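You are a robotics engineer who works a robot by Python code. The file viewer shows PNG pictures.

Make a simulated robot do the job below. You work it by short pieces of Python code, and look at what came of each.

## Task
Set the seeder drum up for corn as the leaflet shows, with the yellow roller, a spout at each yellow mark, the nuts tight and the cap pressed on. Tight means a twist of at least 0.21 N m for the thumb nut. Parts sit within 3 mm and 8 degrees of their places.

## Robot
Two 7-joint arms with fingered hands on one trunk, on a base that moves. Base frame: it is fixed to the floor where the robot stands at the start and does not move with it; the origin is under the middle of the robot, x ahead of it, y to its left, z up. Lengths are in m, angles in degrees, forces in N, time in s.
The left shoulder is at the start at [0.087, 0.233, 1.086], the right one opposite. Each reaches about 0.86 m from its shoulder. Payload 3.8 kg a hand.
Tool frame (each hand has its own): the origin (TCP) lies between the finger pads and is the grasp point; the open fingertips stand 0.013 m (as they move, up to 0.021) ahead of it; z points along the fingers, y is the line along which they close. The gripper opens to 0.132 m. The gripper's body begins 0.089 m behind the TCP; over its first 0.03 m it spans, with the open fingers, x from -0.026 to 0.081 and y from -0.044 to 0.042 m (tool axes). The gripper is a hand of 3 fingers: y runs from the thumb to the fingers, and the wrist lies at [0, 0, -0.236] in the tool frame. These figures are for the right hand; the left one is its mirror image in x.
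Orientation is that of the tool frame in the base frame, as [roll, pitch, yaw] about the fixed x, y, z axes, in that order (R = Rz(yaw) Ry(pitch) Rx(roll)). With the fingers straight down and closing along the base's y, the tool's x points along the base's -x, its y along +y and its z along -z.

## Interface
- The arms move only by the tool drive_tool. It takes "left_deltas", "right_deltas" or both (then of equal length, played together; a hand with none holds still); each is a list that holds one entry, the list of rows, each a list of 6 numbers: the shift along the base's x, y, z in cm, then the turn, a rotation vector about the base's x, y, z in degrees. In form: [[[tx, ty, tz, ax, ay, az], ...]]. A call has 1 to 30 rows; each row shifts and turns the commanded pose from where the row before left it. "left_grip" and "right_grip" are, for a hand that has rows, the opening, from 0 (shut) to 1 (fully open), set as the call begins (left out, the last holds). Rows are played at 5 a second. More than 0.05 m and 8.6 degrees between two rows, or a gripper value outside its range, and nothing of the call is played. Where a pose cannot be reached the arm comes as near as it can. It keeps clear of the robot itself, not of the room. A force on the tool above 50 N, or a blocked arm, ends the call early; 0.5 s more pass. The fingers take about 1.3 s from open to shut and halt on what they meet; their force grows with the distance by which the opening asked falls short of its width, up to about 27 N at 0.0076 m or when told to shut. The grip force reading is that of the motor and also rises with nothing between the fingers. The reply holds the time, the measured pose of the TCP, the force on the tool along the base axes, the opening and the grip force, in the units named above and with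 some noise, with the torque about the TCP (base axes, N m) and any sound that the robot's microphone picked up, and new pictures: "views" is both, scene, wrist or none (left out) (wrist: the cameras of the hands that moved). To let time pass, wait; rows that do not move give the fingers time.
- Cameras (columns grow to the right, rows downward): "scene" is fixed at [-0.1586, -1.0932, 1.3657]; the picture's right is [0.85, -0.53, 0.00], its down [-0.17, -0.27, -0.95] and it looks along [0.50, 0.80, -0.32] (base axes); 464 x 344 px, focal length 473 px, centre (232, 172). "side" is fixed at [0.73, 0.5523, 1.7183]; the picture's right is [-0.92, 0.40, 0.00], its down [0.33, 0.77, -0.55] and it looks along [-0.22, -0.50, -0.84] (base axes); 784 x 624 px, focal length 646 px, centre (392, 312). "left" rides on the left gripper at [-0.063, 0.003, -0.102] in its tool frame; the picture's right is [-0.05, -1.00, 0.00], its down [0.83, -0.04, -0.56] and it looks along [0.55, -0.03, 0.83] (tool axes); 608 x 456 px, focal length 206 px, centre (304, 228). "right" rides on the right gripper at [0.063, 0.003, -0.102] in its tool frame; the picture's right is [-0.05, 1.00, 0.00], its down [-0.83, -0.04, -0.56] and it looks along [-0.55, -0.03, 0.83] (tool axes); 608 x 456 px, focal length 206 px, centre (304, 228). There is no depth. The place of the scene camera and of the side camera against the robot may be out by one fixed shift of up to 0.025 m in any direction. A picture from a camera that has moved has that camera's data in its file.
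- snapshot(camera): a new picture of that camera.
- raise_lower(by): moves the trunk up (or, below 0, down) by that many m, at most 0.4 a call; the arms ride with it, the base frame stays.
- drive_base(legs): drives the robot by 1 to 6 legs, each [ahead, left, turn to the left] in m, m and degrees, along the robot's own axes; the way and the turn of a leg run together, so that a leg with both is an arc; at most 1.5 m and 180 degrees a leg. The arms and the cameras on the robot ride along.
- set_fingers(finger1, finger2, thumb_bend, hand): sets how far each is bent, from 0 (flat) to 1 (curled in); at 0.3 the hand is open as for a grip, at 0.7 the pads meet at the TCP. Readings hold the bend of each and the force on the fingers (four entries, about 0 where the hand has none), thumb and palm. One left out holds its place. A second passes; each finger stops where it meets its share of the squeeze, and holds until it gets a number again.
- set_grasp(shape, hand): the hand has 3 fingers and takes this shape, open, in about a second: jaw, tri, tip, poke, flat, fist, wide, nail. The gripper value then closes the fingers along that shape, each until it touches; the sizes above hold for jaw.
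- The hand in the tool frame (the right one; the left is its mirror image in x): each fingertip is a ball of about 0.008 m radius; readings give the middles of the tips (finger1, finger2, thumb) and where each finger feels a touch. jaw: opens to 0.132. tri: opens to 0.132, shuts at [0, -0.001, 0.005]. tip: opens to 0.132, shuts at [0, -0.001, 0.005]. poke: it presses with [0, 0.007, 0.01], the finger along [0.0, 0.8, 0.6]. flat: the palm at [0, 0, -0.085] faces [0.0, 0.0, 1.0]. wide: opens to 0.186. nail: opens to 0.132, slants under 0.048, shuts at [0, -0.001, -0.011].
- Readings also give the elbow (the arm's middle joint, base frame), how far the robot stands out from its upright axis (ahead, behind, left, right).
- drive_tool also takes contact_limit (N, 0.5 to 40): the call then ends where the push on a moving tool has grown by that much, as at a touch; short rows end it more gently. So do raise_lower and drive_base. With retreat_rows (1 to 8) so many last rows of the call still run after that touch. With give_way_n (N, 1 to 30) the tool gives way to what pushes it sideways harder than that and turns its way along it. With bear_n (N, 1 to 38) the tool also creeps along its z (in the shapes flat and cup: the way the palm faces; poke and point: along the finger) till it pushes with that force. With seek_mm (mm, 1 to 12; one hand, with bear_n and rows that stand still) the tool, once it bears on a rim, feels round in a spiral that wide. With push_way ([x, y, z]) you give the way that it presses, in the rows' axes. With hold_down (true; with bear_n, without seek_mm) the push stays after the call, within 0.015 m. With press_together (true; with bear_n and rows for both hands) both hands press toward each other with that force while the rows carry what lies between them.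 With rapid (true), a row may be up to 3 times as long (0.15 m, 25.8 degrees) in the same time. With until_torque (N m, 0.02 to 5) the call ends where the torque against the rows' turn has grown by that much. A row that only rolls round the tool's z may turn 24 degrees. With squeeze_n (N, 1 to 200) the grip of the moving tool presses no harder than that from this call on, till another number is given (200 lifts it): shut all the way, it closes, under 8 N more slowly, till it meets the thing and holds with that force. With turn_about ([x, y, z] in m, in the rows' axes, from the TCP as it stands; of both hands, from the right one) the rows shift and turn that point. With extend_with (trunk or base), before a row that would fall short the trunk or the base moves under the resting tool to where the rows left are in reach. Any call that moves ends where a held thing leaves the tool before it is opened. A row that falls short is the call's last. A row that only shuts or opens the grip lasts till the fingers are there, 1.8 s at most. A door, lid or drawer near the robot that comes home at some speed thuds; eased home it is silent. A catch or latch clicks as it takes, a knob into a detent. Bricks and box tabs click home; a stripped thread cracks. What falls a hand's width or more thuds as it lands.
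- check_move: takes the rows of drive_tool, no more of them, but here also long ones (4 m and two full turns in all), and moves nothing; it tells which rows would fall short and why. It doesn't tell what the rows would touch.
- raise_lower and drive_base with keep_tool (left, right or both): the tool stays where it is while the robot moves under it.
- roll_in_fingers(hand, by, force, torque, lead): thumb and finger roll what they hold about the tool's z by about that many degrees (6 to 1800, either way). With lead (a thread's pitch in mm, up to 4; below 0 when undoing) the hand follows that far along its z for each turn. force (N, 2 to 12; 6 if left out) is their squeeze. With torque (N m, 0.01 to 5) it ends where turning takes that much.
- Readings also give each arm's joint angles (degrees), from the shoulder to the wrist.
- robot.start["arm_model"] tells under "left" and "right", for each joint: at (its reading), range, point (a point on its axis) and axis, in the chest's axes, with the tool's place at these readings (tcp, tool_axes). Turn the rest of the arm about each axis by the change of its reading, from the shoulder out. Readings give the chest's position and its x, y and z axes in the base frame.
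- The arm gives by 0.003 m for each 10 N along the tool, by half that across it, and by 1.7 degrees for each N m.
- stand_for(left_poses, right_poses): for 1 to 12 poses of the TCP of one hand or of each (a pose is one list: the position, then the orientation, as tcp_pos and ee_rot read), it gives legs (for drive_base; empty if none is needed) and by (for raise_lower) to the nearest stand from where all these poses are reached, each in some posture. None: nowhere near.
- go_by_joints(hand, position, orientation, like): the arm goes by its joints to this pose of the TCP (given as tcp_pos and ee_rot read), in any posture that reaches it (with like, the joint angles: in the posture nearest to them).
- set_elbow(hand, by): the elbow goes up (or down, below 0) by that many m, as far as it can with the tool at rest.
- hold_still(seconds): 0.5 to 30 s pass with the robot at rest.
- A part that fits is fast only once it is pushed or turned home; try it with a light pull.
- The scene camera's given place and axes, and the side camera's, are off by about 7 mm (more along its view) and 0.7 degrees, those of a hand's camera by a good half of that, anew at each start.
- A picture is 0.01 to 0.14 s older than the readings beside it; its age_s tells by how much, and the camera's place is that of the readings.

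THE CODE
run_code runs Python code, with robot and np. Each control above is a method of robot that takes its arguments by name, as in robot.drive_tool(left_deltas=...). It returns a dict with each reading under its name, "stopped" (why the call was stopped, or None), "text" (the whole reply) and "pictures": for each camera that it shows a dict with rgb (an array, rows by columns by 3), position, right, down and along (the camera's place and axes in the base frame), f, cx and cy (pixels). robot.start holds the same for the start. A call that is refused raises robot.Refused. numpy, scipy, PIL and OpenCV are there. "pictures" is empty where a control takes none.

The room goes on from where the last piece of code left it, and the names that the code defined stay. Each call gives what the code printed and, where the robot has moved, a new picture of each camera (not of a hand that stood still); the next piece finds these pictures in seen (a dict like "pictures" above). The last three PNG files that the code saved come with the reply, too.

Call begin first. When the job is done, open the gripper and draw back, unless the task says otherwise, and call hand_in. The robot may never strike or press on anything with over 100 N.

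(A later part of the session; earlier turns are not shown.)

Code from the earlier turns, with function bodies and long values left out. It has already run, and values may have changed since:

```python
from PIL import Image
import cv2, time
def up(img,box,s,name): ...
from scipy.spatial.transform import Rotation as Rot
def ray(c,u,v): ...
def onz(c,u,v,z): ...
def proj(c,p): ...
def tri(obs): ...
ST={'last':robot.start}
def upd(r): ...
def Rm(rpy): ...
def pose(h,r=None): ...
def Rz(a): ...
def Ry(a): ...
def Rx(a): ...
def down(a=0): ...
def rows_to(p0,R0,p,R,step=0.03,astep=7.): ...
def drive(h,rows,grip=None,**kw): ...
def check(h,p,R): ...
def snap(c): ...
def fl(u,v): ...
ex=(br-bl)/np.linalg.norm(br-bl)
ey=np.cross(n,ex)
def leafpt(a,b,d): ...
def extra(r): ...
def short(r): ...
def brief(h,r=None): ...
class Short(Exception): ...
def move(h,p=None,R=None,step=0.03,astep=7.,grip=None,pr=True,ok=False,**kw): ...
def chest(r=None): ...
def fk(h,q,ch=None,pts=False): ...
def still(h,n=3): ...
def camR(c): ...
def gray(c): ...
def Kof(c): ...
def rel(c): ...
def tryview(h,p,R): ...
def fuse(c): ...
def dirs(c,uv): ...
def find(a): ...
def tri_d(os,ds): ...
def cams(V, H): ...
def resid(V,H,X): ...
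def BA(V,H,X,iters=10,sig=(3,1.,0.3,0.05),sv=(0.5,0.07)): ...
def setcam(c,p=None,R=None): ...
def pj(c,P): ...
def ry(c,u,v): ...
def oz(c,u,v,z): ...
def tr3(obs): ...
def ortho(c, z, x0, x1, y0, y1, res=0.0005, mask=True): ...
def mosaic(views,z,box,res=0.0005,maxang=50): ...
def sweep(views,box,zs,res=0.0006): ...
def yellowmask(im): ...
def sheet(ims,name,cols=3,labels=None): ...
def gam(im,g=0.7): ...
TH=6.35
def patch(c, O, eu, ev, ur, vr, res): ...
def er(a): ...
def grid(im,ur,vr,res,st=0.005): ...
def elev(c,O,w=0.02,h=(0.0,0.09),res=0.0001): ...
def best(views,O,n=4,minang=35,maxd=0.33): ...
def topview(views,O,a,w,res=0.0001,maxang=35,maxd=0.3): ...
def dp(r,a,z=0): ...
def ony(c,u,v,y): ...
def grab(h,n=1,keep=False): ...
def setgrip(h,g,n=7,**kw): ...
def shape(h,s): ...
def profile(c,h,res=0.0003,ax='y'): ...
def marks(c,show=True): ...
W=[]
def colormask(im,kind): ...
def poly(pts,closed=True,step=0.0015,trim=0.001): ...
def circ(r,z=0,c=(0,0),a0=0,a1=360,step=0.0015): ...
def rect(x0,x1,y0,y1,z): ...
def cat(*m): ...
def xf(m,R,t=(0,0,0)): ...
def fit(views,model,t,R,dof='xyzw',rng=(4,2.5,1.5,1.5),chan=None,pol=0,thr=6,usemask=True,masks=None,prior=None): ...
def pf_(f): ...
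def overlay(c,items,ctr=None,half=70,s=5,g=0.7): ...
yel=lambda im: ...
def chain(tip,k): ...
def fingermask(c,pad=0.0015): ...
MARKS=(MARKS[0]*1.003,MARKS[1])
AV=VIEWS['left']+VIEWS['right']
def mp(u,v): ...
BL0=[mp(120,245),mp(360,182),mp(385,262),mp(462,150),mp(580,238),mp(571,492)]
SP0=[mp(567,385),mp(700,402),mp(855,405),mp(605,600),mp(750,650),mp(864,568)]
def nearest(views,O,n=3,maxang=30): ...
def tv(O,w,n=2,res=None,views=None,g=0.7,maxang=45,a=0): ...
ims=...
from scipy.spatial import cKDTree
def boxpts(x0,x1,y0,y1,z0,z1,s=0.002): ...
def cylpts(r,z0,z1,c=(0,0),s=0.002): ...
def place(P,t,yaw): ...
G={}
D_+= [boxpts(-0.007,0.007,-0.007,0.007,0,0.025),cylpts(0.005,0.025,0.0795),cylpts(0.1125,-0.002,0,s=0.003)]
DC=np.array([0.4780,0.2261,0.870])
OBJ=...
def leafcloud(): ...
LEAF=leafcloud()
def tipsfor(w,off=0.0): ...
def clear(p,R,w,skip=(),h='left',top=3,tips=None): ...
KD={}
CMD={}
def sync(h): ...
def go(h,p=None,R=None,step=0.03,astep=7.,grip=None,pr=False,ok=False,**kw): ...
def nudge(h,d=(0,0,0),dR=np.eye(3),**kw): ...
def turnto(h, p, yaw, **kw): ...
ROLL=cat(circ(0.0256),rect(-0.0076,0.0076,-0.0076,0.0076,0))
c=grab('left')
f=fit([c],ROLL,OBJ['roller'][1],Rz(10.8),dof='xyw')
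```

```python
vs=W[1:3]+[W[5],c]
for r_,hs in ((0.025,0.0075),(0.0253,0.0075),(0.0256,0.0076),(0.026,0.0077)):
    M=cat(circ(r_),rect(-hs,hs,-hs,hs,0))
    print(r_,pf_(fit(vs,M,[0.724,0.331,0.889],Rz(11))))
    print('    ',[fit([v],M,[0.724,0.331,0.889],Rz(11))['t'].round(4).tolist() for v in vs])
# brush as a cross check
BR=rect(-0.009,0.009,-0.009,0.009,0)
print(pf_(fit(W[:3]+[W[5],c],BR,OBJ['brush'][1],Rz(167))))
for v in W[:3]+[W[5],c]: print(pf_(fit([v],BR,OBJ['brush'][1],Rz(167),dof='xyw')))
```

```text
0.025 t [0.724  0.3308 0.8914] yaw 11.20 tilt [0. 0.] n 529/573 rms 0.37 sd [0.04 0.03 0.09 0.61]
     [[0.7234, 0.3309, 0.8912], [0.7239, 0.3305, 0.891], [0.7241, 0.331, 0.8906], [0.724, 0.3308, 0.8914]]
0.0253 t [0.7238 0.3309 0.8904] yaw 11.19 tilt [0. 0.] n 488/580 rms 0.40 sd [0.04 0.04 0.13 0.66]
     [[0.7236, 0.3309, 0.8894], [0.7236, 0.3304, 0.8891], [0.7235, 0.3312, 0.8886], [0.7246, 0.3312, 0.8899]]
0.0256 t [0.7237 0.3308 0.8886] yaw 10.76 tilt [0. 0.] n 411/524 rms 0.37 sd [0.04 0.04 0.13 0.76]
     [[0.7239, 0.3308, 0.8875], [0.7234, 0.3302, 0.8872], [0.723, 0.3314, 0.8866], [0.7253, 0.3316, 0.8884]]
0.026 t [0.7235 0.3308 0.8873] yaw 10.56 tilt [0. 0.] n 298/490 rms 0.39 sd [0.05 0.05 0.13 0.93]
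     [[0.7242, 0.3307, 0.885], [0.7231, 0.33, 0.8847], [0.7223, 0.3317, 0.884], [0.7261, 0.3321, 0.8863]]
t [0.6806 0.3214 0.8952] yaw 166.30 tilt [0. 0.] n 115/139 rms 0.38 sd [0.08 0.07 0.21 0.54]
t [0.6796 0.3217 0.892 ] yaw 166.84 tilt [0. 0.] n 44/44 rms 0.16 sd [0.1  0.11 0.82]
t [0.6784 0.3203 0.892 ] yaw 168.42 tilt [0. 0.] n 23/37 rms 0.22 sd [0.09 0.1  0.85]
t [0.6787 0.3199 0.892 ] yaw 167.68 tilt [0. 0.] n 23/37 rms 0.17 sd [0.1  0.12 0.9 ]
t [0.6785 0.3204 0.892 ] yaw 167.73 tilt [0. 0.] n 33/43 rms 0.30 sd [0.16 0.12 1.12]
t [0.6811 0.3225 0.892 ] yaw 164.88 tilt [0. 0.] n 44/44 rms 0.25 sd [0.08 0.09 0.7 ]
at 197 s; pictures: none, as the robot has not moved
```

```python
ROLL=cat(circ(0.025),rect(-0.0075,0.0075,-0.0075,0.0075,0)); G['roller']=cylpts(0.025,-0.03,0); KD.pop('roller',None)
for k in ('white','blue'): OBJ[k][1][2]=0.892
OBJ['brush']=('brush',np.array([0.6806,0.3214,0.896]),166.5)
tgt=np.array([0.724,0.3308,0.889])-down(210)@[0,0.0006,0]
nudge('left',tgt-c['pf']+[0,0,0.0],step=0.012,pr=True)
c=grab('left'); f=fit([c],ROLL,[0.724,0.3308,0.892],Rz(11.2),dof='xyzw'); print(pf_(f),c['pf'], 'in tool',c['Rf'].T@(f['t']-c['pf']))
e=f['t']-c['pf']-down(210)@[0,0.0006,0]; e[2]=0
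if np.linalg.norm(e)>0.001: nudge('left',e)
r=drive('left',[[0]*6],0.0,squeeze_n=10); brief('left'); print(r['left_fingertips'],r['left_finger forces'])
c=grab('left'); f=fit([c],ROLL,f['t'],f['R'],dof='xyzw'); print(pf_(f),c['pf'], 'in tool',c['Rf'].T@(f['t']-c['pf'])); print(ST['last']['left_finger forces'])
nudge('left',[0,0,0.03],step=0.008,pr=True)
c2=grab('left'); f2=fit([c2],ROLL,c2['pf']+c2['Rf']@(c['Rf'].T@(f['t']-c['pf'])),f['R'],dof='xyzuvw'); print(pf_(f2),'in tool',c2['Rf'].T@(f2['t']-c2['pf']))
Image.fromarray(overlay(c2,[(ROLL,f2['t'],f2['R'])],half=90,s=4)).save('a.png')
```

```text
left pos [0.7243, 0.3305, 0.8888] rot [179.9, 0.2, 29.8] F [-0.7, 0.1, -0.3] T [0.0, -0.01, 0.0] w 0.0675 g 0.0 stop None 
t [0.7239 0.3314 0.8917] yaw 10.94 tilt [0. 0.] n 143/144 rms 0.13 sd [0.08 0.06 0.15 0.87] [0.7238 0.3311 0.8893] in tool [ 0.0003 -0.0002 -0.0024]
left pos [0.7244, 0.3308, 0.8889] rot [179.9, 0.1, 29.8] F [0.4, 0.2, 0.1] T [-0.03, -0.01, 0.03] w 0.0423 g 9.9 stop None {'left_mean force': [-0.06, 0.04, 0.11], 'left_touch': [[-0.0093, 0.0237, 0.0046], [0.0103, 0.0236, 0.005], [-0.0018, -0.0238, 0.0042]], 'right_mean force': [-0.01, 0.27, 0.13]}
[[-0.012, 0.0303, 0.0055], [0.0118, 0.0302, 0.005], [0.0003, -0.0298, 0.0034]] [4.0, 4.5, 0.1, 0.1, 8.5, 0.1]
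t [0.7246 0.3301 0.8918] yaw 12.10 tilt [0. 0.] n 110/110 rms 0.11 sd [0.1  0.08 0.18 0.84] [0.7238 0.3311 0.8892] in tool [ 0.0002  0.0012 -0.0026]
[4.3, 4.9, 0.0, 0.0, 9.1, 0.0]
left pos [0.726, 0.3311, 0.9197] rot [179.9, 0.2, 29.8] F [-0.1, -0.2, -0.6] T [-0.03, 0.02, -0.02] w 0.0422 g 10.0 stop None {'left_touch': [[-0.0096, 0.0236, 0.0048], [0.01, 0.0238, 0.0056], [-0.0006, -0.0238, 0.0037]]}
t [0.7272 0.3302 0.9218] yaw 12.17 tilt [0.4 0. ] n 108/109 rms 0.13 sd [0.2  0.14 0.43 0.48 0.5  0.87] in tool [ 0.0001  0.0012 -0.0027]
at 202 s; pictures: scene, left, side, a.png
```

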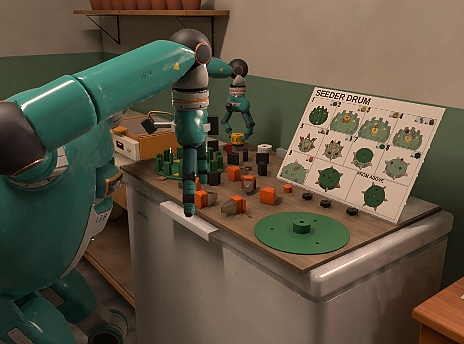

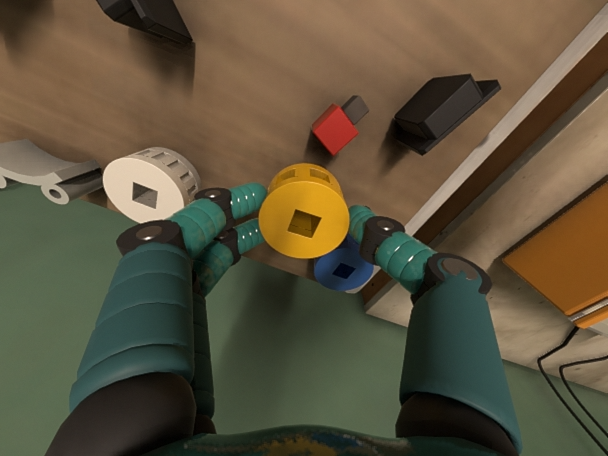

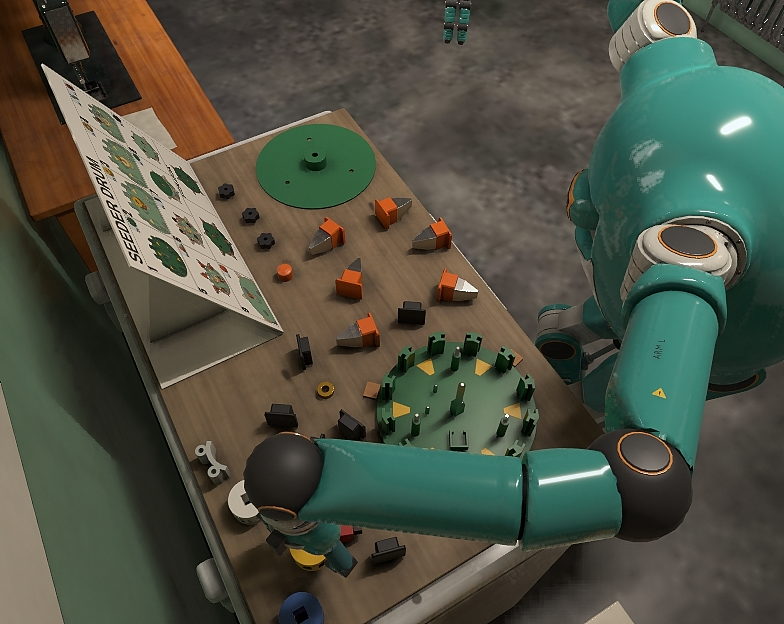

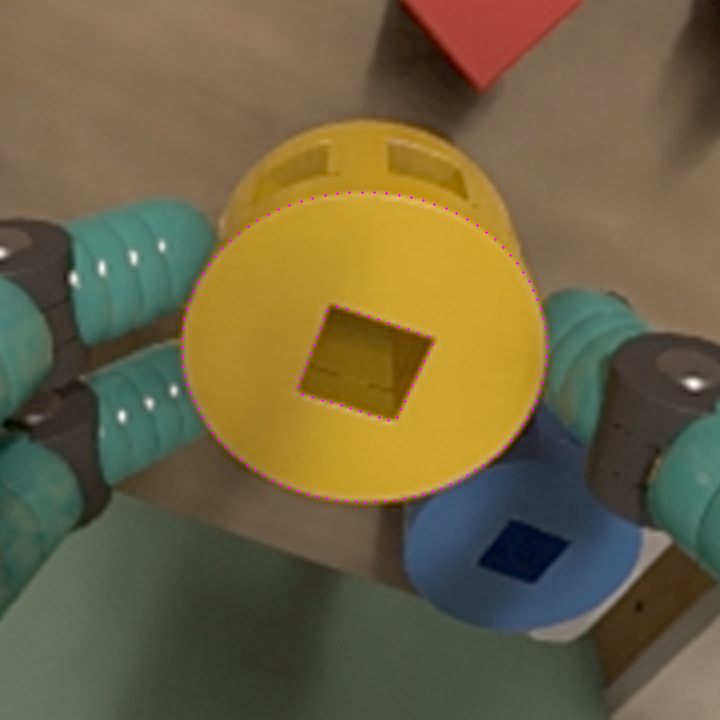

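```python
def inhand(c,f): return c['Rf'].T@(f['t']-c['pf']),c['Rf'].T@f['R']
def toolfor(held,t,R): Rt=R@held[1].T; return np.array(t)-Rt@held[0],Rt
def heldpose(c,held): return c['pf']+c['Rf']@held[0],c['Rf']@held[1]
def hullmask(c,P,pad=2):
    m=np.zeros(c['rgb'].shape[:2],np.uint8); q=(P-c['C'])@c['RC'][:,2]; uv=np.clip(pj(c,P[q>0.01]),-3000,3000).astype(np.int32)
    if len(uv)>2: cv2.fillConvexPoly(m,cv2.convexHull(uv),255)
    return cv2.dilate(m,np.ones((2*pad+1,2*pad+1),np.uint8))
DR={'t':DC.copy(),'yaw':TH}
def loc(c,occ=(),pr=True,dof='xyzw'):
    m=np.zeros(c['rgb'].shape[:2],np.uint8)
    for P in occ: m|=hullmask(c,P)
    f=fit([c],MARKS,DR['t'],Rz(DR['yaw']),chan=yel,pol=-1,thr=12,masks=[m],dof=dof,prior=[{'x':2,'y':2,'z':0.7,'w':0.3}[k] for k in dof])
    if pr: print(' drum d',((f['t']-DR['t'])*1000).round(1),'yaw',f['yaw'],'n',f['n'],'/',f.get('N'),'sd',f['sd'])
    return f
def hp(c,held,g): t,R=heldpose(c,held); return G[g]@R.T+t
def level(held,Rt):
    # keep only the yaw of the held part, for a tool that was at Rt
    Rw=Rt@held[1]; return held[0],Rt.T@Rz(np.degrees(np.arctan2(Rw[1,0],Rw[0,0])))
HELD=level(inhand(c2,f2),c2['Rf'])
pt,Rt=toolfor(HELD,DC+[0,0,0.0795+0.03+0.008],Rz(TH-90)); print(pt,Rot.from_matrix(Rt).as_euler('xyz',degrees=True))
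nudge('left',[0,0,0.08]); go('left',pt+[0,0,0.012],Rt); go('left',pt,Rt,pr=True); print(ST['last']['left_joint angles'])
c=grab('left'); t,R=heldpose(c,HELD); f2=fit([c],ROLL,t,R,dof='xyzw'); print(pf_(f2),inhand(c,f2)[0]); fd=loc(c,[hp(c,HELD,'roller')])
print('err',(fd['t']-f2['t'])*1000)
Image.fromarray(overlay(c,[(MARKS,fd['t'],fd['R']),(ROLL,f2['t'],f2['R'])],ctr=(304,170),half=170,s=3)).save('a.png')
```

```text
[0.479  0.2267 0.9848] [179.8382   0.0991 -66.0099]
left pos [0.4793, 0.2252, 0.9841] rot [179.9, 0.1, -66.1] F [0.1, -0.1, -1.0] T [-0.02, -0.02, -0.02] w 0.0422 g 9.4 stop None {'left_touch': [[-0.0086, 0.0248, 0.0051], [0.0094, 0.0237, 0.005], [-0.001, -0.0242, 0.0041]]}
[126.5, 118.2, -76.5, 134.7, -62.9, 97.3, 102.6]
t [0.4773 0.2243 0.9858] yaw -84.00 tilt [-0. -0.] n 105/107 rms 0.18 sd [0.09 0.11 0.21 0.92] [ 0.0008  0.0012 -0.0018]
 drum d [-0.1 -0.5 -0.2] yaw 6.29 n 195 / 195 sd [0.09 0.06 0.19 0.06]
err [   0.6042    1.3194 -116.0178]
at 208 s; pictures: scene, left, side, a.png
```

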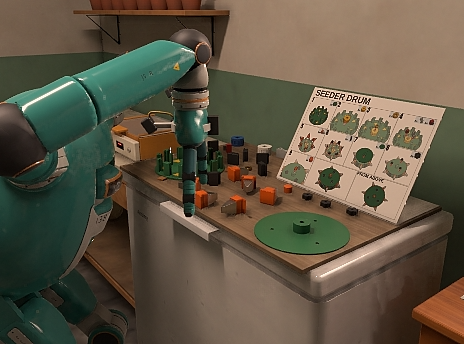

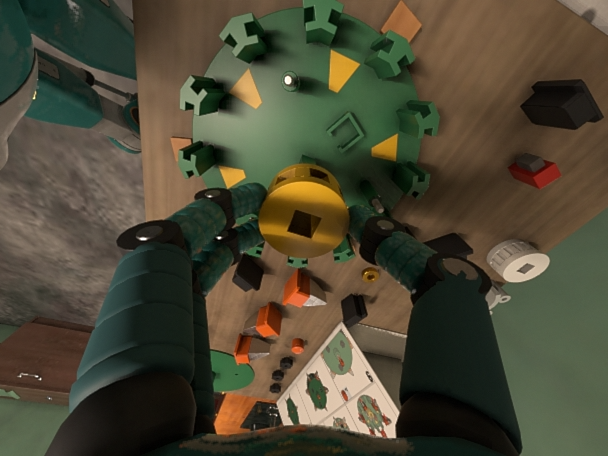

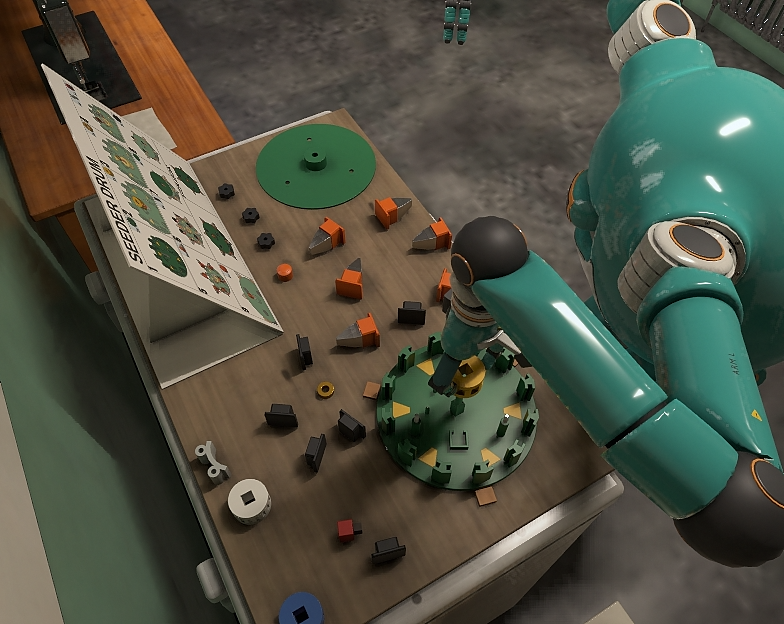

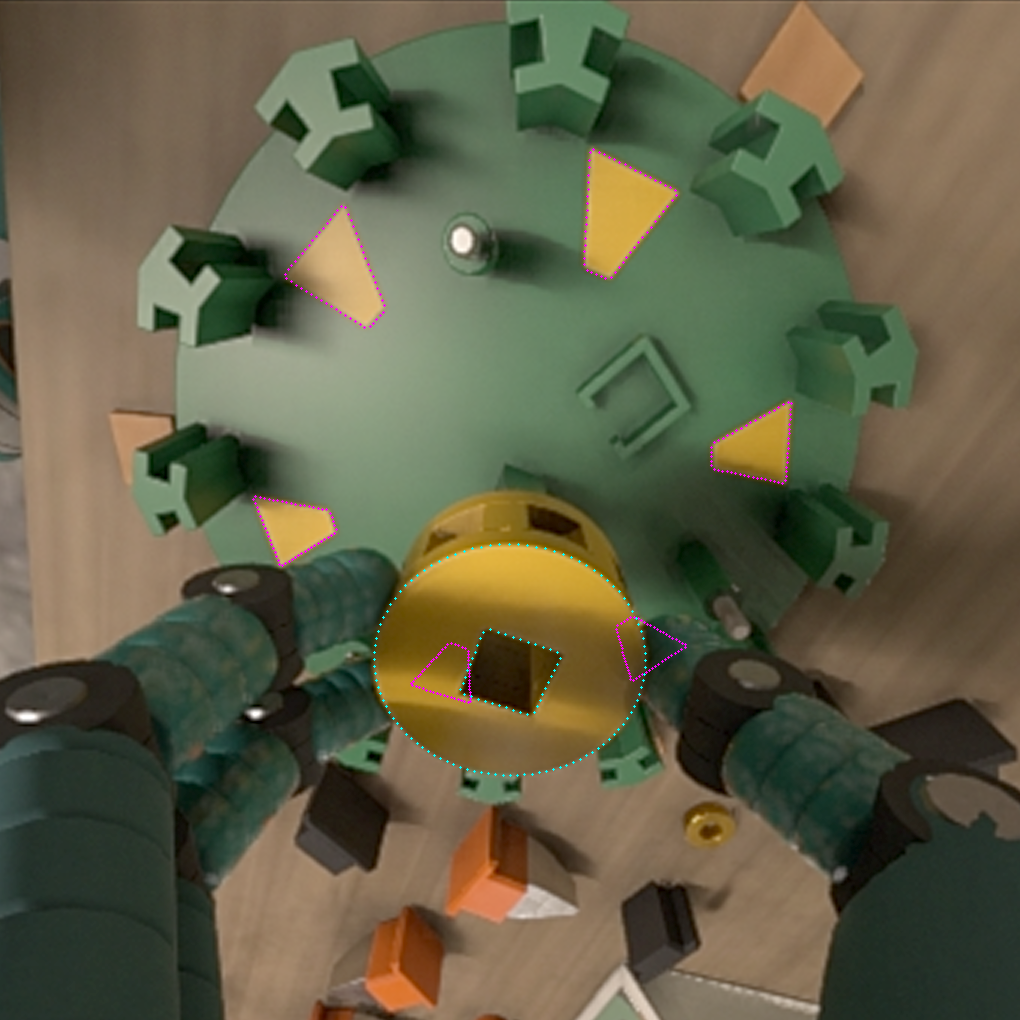

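```python
def align(h,held,g,rel,yawrel,z=None,tol=0.0005,n=3,occ=(),pr=True,tolw=0.7):
    # bring the held part's origin over the drum point rel (drum frame); z = height over the drum floor
    for i in range(n+1):
        c=grab(h); t,R=heldpose(c,held); fd=loc(c,[hp(c,held,g)]+list(occ),pr=False)
        T=fd['t']+fd['R']@np.array([rel[0],rel[1],0]); e=T-t; e[2]=0 if z is None else fd['t'][2]+z-t[2]
        dR=fd['R']@Rz(yawrel)@R.T; rv=Rot.from_matrix(dR).as_rotvec(degrees=True)
        if pr: print(' align e',(e*1000).round(1),'rot',rv.round(1),'h %.1f'%((t[2]-fd['t'][2])*1000),'drum',((fd['t']-DR['t'])*1000).round(1),fd['yaw'],fd['n'],'F',ST['last'][h+'_mean force'])
        if i==n or (np.linalg.norm(e[:2])<tol and abs(e[2])<0.0015 and np.abs(rv).max()<tolw): break
        if np.abs(rv).max()<tolw*0.7: dR=np.eye(3)
        lever=c['Rf']@held[0]
        nudge(h,e-(dR@lever-lever),dR)
    return c,fd,e
def lower(h,d,lim=3,step=0.002,**kw):
    r=nudge(h,[0,0,-d],step=step,contact_limit=lim,**kw); return r
c,fd,e=align('left',HELD,'roller',(0,0),-90,n=1)
r=lower('left',0.052); brief('left')
c,fd,e=align('left',HELD,'roller',(0,0),-90)
```

```text
align e [0.9 0.7 0. ] rot [-0.  0. -0.] h 117.0 drum [-0.1 -0.5 -0.2] 6.31 194 F [-0.12, 0.23, -0.7]
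 align e [-0.7  0.2  0. ] rot [ 0. -0. -0.] h 116.9 drum [-0.1  0.3  0.1] 6.32 199 F [-0.09, -0.01, -0.62]
left pos [0.4806, 0.227, 0.9335] rot [179.9, 0.1, -66.0] F [0.8, -0.5, -1.0] T [-0.01, 0.0, -0.04] w 0.0422 g 10.0 stop None {'left_touch': [[-0.0089, 0.0242, 0.0048], [0.01, 0.0236, 0.0053], [-0.0007, -0.024, 0.005]]}
 align e [-1.3 -0.3  0. ] rot [-0.   0.  -0.1] h 66.6 drum [-0.3  0.1 -0.1] 6.25 206 F [0.12, -0.05, -0.61]
 align e [0.1 0.  0. ] rot [-0.   0.  -0.1] h 66.4 drum [-0.3  0.7 -0.2] 6.29 205 F [0.06, 0.0, -0.58]
at 216 s; pictures: scene, left, side
```

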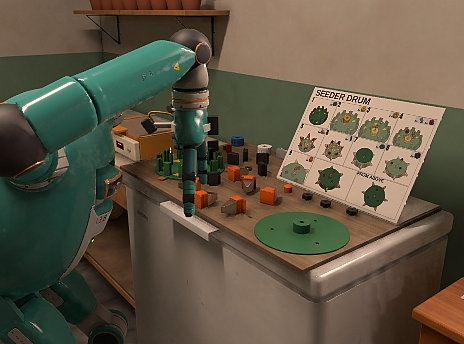

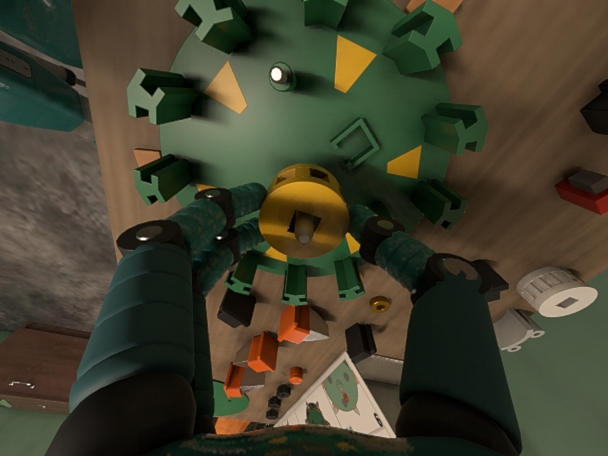

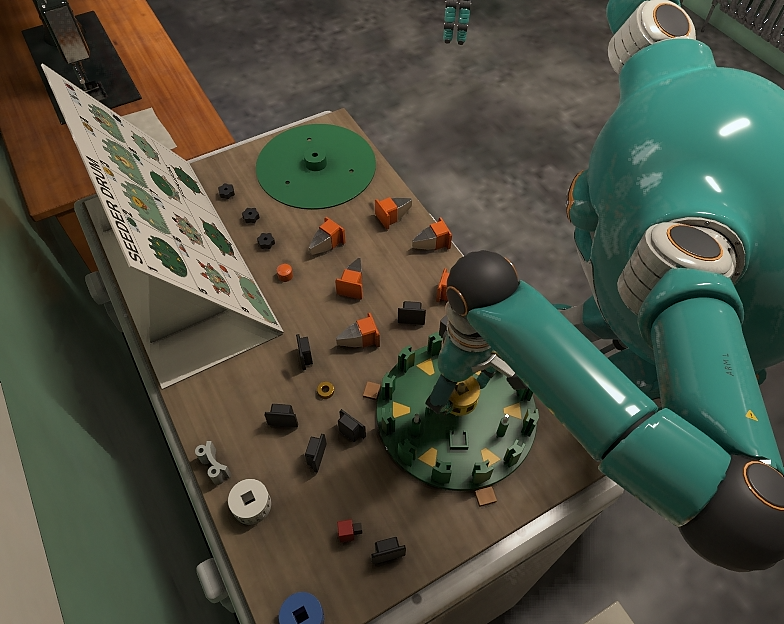

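```python
r=lower('left',0.039,lim=4,step=0.0015); brief('left')
c,fd,e=align('left',HELD,'roller',(0,0),-90,n=0)
t,R=heldpose(c,HELD); f2=fit([c],ROLL,t,R,dof='xyzuvw'); print(pf_(f2),inhand(c,f2)[0])
```

```text
left pos [0.478, 0.2261, 0.8964] rot [179.9, 0.1, -66.1] F [0.4, -0.7, 1.3] T [0.06, 0.01, 0.0] w 0.0416 g 10.0 stop None {'left_touch': [[-0.0082, 0.0243, 0.0053], [0.0105, 0.0244, 0.0052], [-0.0013, -0.0238, 0.004]]}
 align e [0.3 0.2 0. ] rot [ 0.   0.  -0.1] h 29.4 drum [-0.7 -0.  -0.3] 6.33 246 F [0.61, 0.15, 1.38]
t [0.4771 0.2259 0.8993] yaw -82.41 tilt [-0.1 -1. ] n 91/93 rms 0.22 sd [0.14 0.24 0.5  0.62 0.52 1.14] [ 0.0002  0.0012 -0.0028]
at 222 s; pictures: scene, left, side
```

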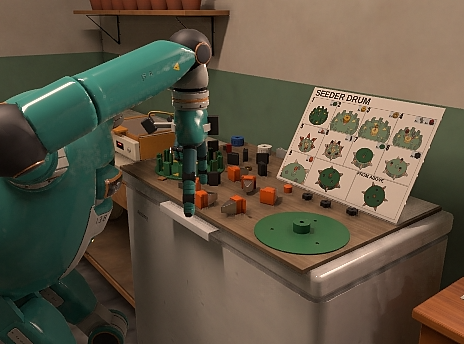

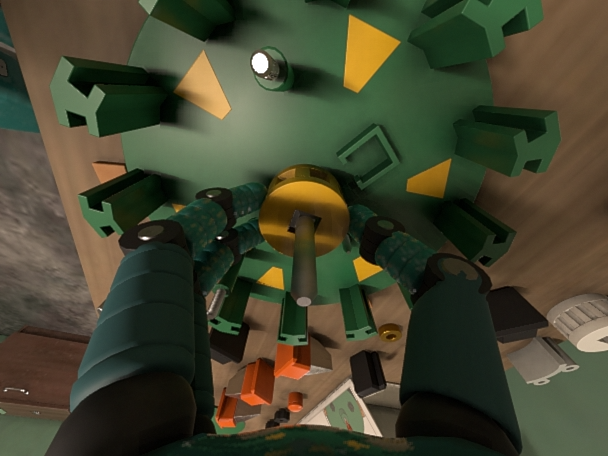

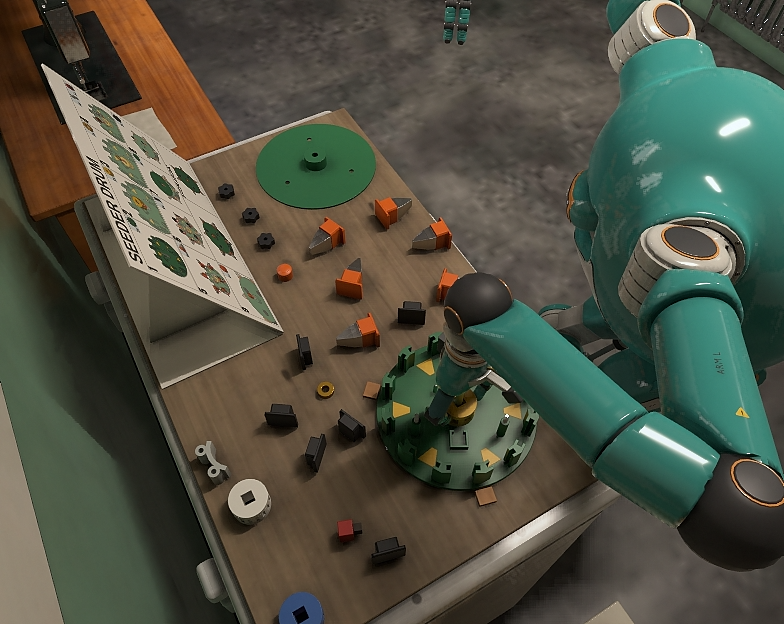

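```python
r=setgrip('left',0.44,3); brief('left')
nudge('left',[0,0,0.1],step=0.015)
OBJ['roller']=('roller',DC+[0,0,0.03],TH)
c=grab('left'); fd=loc(c); print(pf_(fit([c],circ(0.025),DC+[0,0,0.03],Rz(TH),dof='xy')))
def nailtips(w): return [[-0.012,w/2+0.009,-0.011],[0.012,w/2+0.009,-0.011],[0,-w/2-0.0095,-0.012]]
for yw in range(-120,200,15): print(yw,clear(np.array([0.6367,0.122,0.862]),down(yw),0,['nut'],tips=nailtips(0.034),top=2),clear(DC+[0,0,0.03],down(yw),0,['nut','roller'],tips=nailtips(0.026),top=1))
```

```text
left pos [0.4779, 0.2262, 0.8962] rot [179.9, 0.1, -66.1] F [-0.1, 1.0, 0.4] T [0.03, -0.02, -0.05] w 0.0576 g 0.0 stop None {'left_mean force': [0.05, 0.0, 0.31], 'right_mean force': [-0.19, -0.31, -0.02]}
 drum d [-0.8 -0.1  0.3] yaw 6.24 n 304 / 304 sd [0.06 0.06 0.17 0.04]
t [0.4769 0.2258 0.9   ] yaw 6.35 tilt [0. 0.] n 99/104 rms 0.18 sd [0.09 0.09]
-120 [(8.2, 'drum', 'f2.1'), (8.3, 'b4', 'f0.0')] [(9.0, 'drum', 'f2.0')]
-105 [(8.9, 'b3', 'f1.1'), (12.6, 'drum', 'f2.1')] [(4.5, 'drum', 'f1.1')]
-90 [(-4.2, 'b3', 'f1.1'), (24.6, 'drum', 'f2.1')] [(3.3, 'drum', 'f1.1')]
-75 [(-8.4, 'b3', 'f1.1'), (23.5, 's0', 'f2.1')] [(2.5, 'drum', 'f0.1')]
-60 [(-9.0, 'b3', 'f0.1'), (14.0, 's0', 'f2.1')] [(6.0, 'drum', 'f0.1')]
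-45 [(-7.7, 'b3', 'f0.1'), (7.9, 's0', 'f2.1')] [(9.0, 'drum', 'f2.0')]
-30 [(5.5, 'b3', 'f0.1'), (7.4, 's0', 'f2.1')] [(4.2, 'drum', 'f2.1')]
-15 [(-5.2, 'b2', 'f1.1'), (5.1, 'b4', 'f2.0')] [(5.3, 'drum', 'f2.1')]
0 [(-9.2, 'b4', 'f2.1'), (-8.6, 'b2', 'f1.1')] [(9.0, 'drum', 'f2.0')]
15 [(-9.4, 'b4', 'f2.1'), (-8.8, 'b2', 'f0.1')] [(4.5, 'drum', 'f1.1')]
30 [(-2.8, 'b4', 'f2.0'), (-1.7, 'b2', 'f0.1')] [(3.3, 'drum', 'f1.1')]
45 [(8.2, 'drum', 'f1.1'), (9.3, 'b4', 'f2.0')] [(2.5, 'drum', 'f0.1')]
60 [(9.2, 'drum', 'f1.1'), (20.3, 'b4', 'f2.0')] [(6.0, 'drum', 'f0.1')]
75 [(7.2, 'drum', 'f0.1'), (20.4, 'b3', 'f2.1')] [(9.0, 'drum', 'f2.0')]
90 [(5.5, 'b3', 'f2.1'), (15.2, 'drum', 'f0.1')] [(4.2, 'drum', 'f2.1')]
105 [(-6.4, 'b3', 'f2.1'), (15.9, 's0', 'f1.1')] [(5.3, 'drum', 'f2.1')]
120 [(-5.5, 'b3', 'f2.1'), (8.3, 's0', 'f1.1')] [(9.0, 'drum', 'f2.0')]
135 [(1.9, 'b3', 'f2.1'), (5.5, 's0', 'f1.1')] [(4.5, 'drum', 'f1.1')]
150 [(4.8, 'b4', 'f1.0'), (6.3, 's0', 'f0.1')] [(3.3, 'drum', 'f1.1')]
165 [(-6.8, 'b4', 'f1.1'), (4.6, 'b2', 'f2.1')] [(2.5, 'drum', 'f0.1')]
180 [(-9.3, 'b4', 'f1.1'), (-6.5, 'b2', 'f2.1')] [(6.0, 'drum', 'f0.1')]
195 [(-9.2, 'b4', 'f0.1'), (-5.1, 'b2', 'f2.1')] [(9.0, 'drum', 'f2.0')]
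at 226 s; pictures: scene, left, side
```

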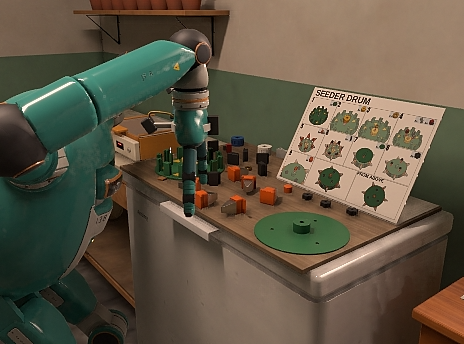

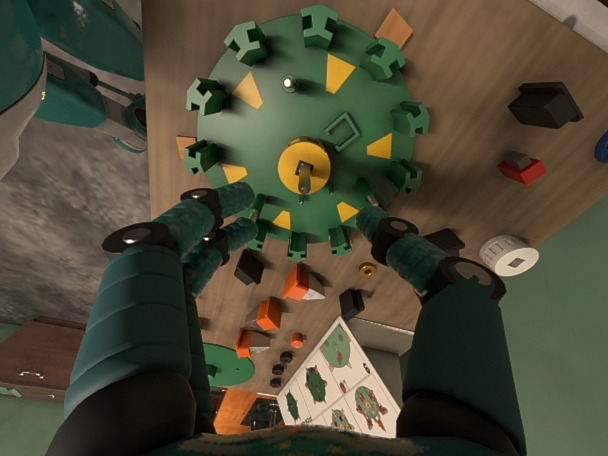

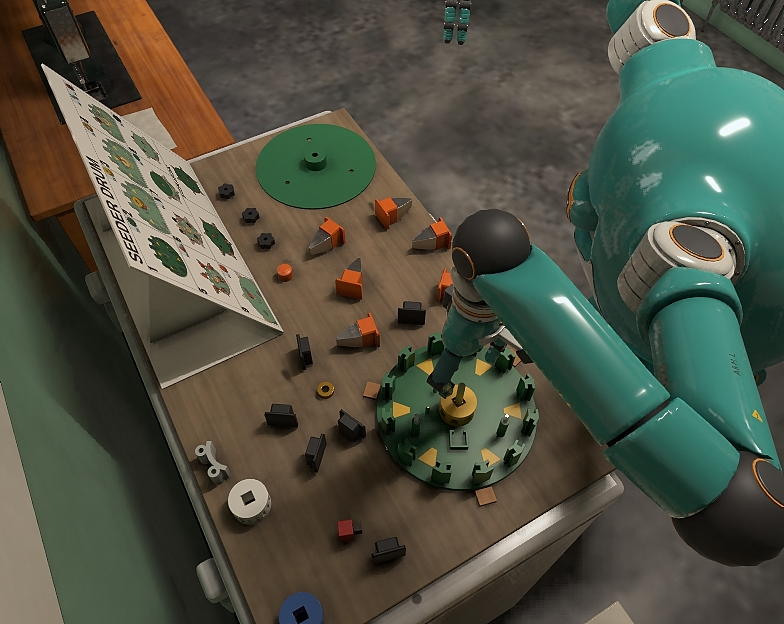

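```python
NUT=cat(circ(0.012),circ(0.0054))
go('left',[0.6367,0.122,0.97],down(60))
shape('left','nail'); r=setgrip('left',0.034/0.132,4); print(r['left_width'],r['left_fingertips'])
go('left',[0.6367,0.122,0.915],pr=True)
c=grab('left'); f=fit([c],NUT,OBJ['nut'][1],np.eye(3),dof='xy'); print(pf_(f),c['pf'])
Image.fromarray(overlay(c,[(NUT,f['t'],f['R'])],half=50,s=6)).save('a.png')
```

```text
0.0332 [[-0.0125, 0.0249, -0.0112], [0.012, 0.0254, -0.0106], [-0.0007, -0.0262, -0.012]]
left pos [0.6376, 0.1232, 0.916] rot [179.9, 0.1, -119.8] F [0.7, 0.8, 0.1] T [0.02, 0.02, -0.02] w 0.0334 g 0.1 stop None 
t [0.6362 0.1216 0.87  ] yaw 0.00 tilt [0. 0.] n 69/69 rms 0.29 sd [0.1  0.11] [0.6367 0.1226 0.9164]
at 234 s; pictures: scene, left, side, a.png
```

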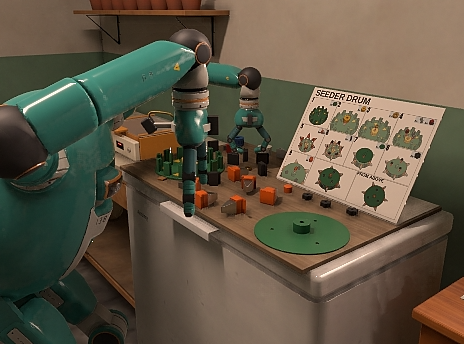

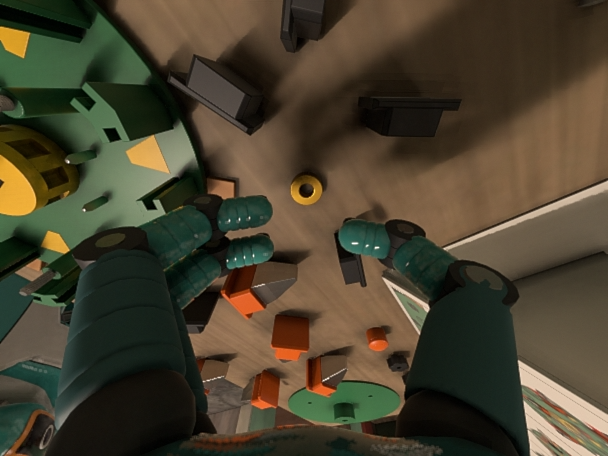

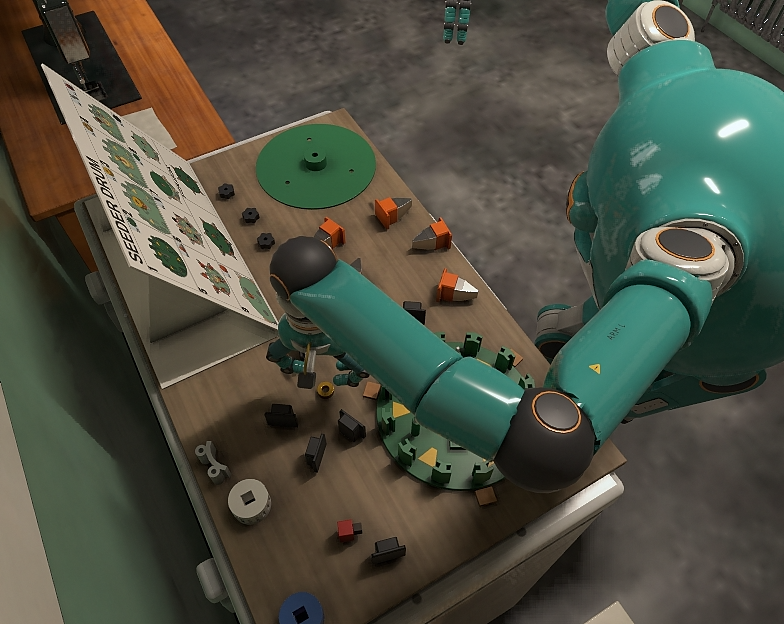

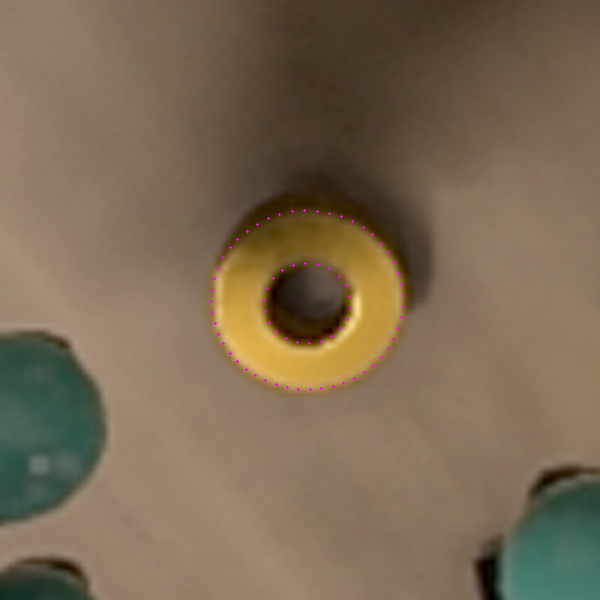

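```python
tgt=np.r_[f['t'][:2],0.872]-down(60)@[0,0.0017,0]
nudge('left',tgt-c['pf'],step=0.012)
c=grab('left'); f=fit([c],NUT,f['t'],np.eye(3),dof='xy'); e=f['t']-c['pf']-down(60)@[0,0.0017,0]; e[2]=0; print(e,c['pf'])
if np.linalg.norm(e)>0.0008: nudge('left',e)
r=lower('left',0.014,lim=3,step=0.001); brief('left')
c=grab('left'); f=fit([c],NUT,f['t'],np.eye(3),dof='xy'); print(inhand(c,f)[0],c['pf']); brief('left')
Image.fromarray(overlay(c,[(NUT,f['t'],f['R'])],half=90,s=5)).save('a.png')
```

```text
[0.0011 0.0011 0.    ] [0.6359 0.1199 0.8712]
left pos [0.6388, 0.1224, 0.86] rot [180.0, 0.1, -119.8] F [-0.9, 0.7, 2.5] T [-0.02, 0.02, -0.02] w 0.0334 g 0.1 stop None {'left_touch': [[-0.0113, 0.02, -0.003], None, [0.0005, -0.0256, -0.0032]]}
[ 0.0019  0.0025 -0.0105] [0.6388 0.1225 0.8595]
left pos [0.6388, 0.1224, 0.86] rot [180.0, 0.1, -119.8] F [-0.6, -0.5, 1.5] T [0.05, -0.01, 0.01] w 0.0332 g 0.0 stop None {'left_mean force': [0.29, 0.09, 1.09], 'left_touch': [[-0.0107, 0.0197, -0.0031], None, [0.0008, -0.0265, -0.0025]], 'right_mean force': [-0.1, 0.32, 0.3]}
at 240 s; pictures: scene, left, side, a.png
```

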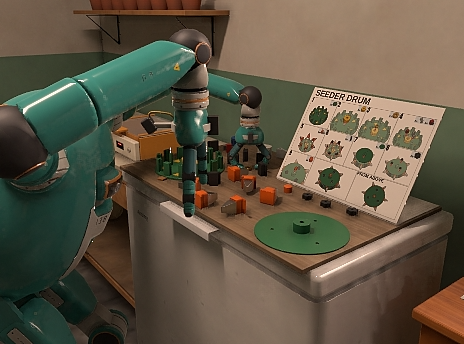

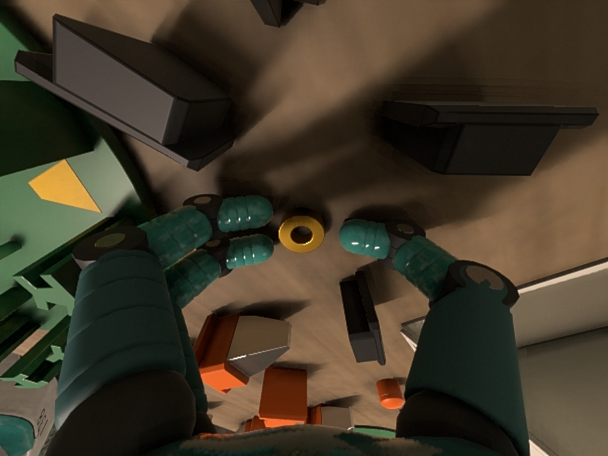

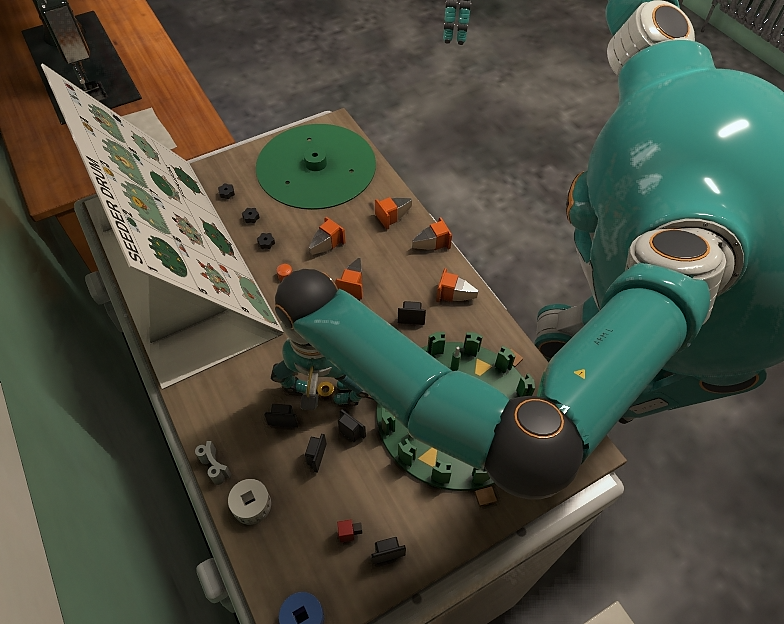

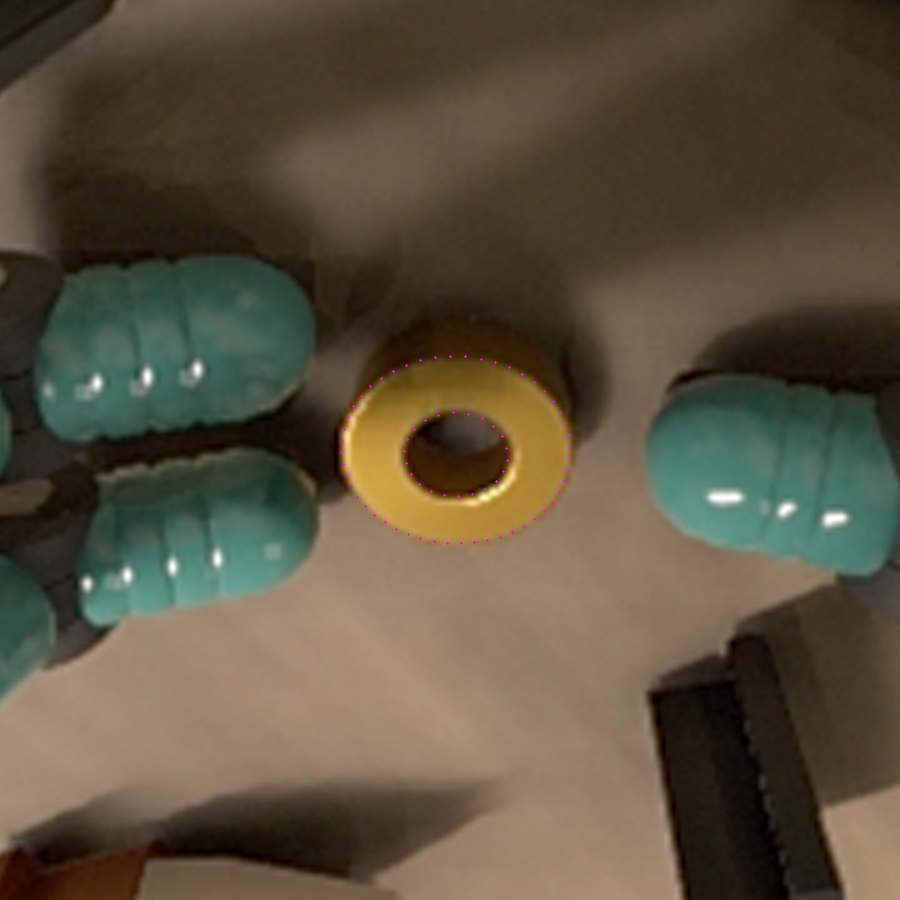

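```python
nudge('left',down(60)@[0.0013,0.0005,0]+[0,0,0.002])
r=drive('left',[[0]*6]*3,bear_n=3); brief('left')
r=drive('left',[[0]*6]*6,0.0,squeeze_n=5,bear_n=3); brief('left'); print(r['left_fingertips'],r['left_finger forces']); sync('left')
c=grab('left'); f=fit([c],NUT,f['t'],np.eye(3),dof='xy',rng=(6,3,1.5,1.5)); print(inhand(c,f)[0],c['pf']); im0=overlay(c,[(NUT,f['t'],f['R'])],half=60,s=5)
HELD=inhand(c,f)
nudge('left',[0,0,0.024],step=0.008,pr=True)
c=grab('left'); t,R=heldpose(c,HELD); f2=fit([c],NUT,t,R,dof='xyzuv',usemask=False); print(pf_(f2),inhand(c,f2)[0])
sheet([im0,overlay(c,[(NUT,f2['t'],f2['R'])],half=60,s=5)],'a.png',2)
```

```text
left pos [0.6383, 0.1204, 0.8589] rot [180.0, 0.0, -119.8] F [-0.5, 0.0, 4.4] T [0.02, 0.0, 0.01] w 0.035 g 0.0 stop None {'left_mean force': [0.04, 0.34, 1.83], 'left_touch': [[-0.0102, 0.021, -0.0028], [0.0119, 0.0202, -0.0027], [0.0, -0.0258, -0.0035]], 'right_mean force': [0.17, 0.34, 0.35]}
left pos [0.6378, 0.1205, 0.8587] rot [180.0, 0.1, -119.8] F [-0.5, 0.1, 2.2] T [0.03, 0.04, -0.04] w 0.0167 g 4.9 stop None {'left_mean force': [-0.23, 0.06, 2.9], 'left_touch': [[-0.0076, 0.0109, -0.0078], [0.0084, 0.0095, -0.0069], [0.0009, -0.0123, -0.0128]], 'right_mean force': [-0.05, 0.14, 0.05]}
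[[-0.0113, 0.0156, -0.0106], [0.0115, 0.0151, -0.0112], [-0.0003, -0.0195, -0.0131]] [2.9, 2.6, 0.0, 0.0, 4.4, 0.0]
[-0.0003  0.0005 -0.0116] [0.6379 0.1205 0.8584]
left pos [0.6385, 0.1209, 0.8825] rot [180.0, 0.0, -119.8] F [-0.1, 0.6, -1.1] T [-0.02, -0.02, 0.01] w 0.0162 g 5.1 stop None {'left_touch': [[-0.0071, 0.009, -0.0077], [0.0076, 0.0092, -0.008], [-0.0005, -0.0116, -0.012]]}
t [0.6375 0.1206 0.8919] yaw -0.04 tilt [-2.   2.2] n 43/60 rms 0.27 sd [0.29 0.61 0.98 1.4  1.59] [ 0.0007  0.0005 -0.0095]
at 245 s; pictures: scene, left, side, a.png
```

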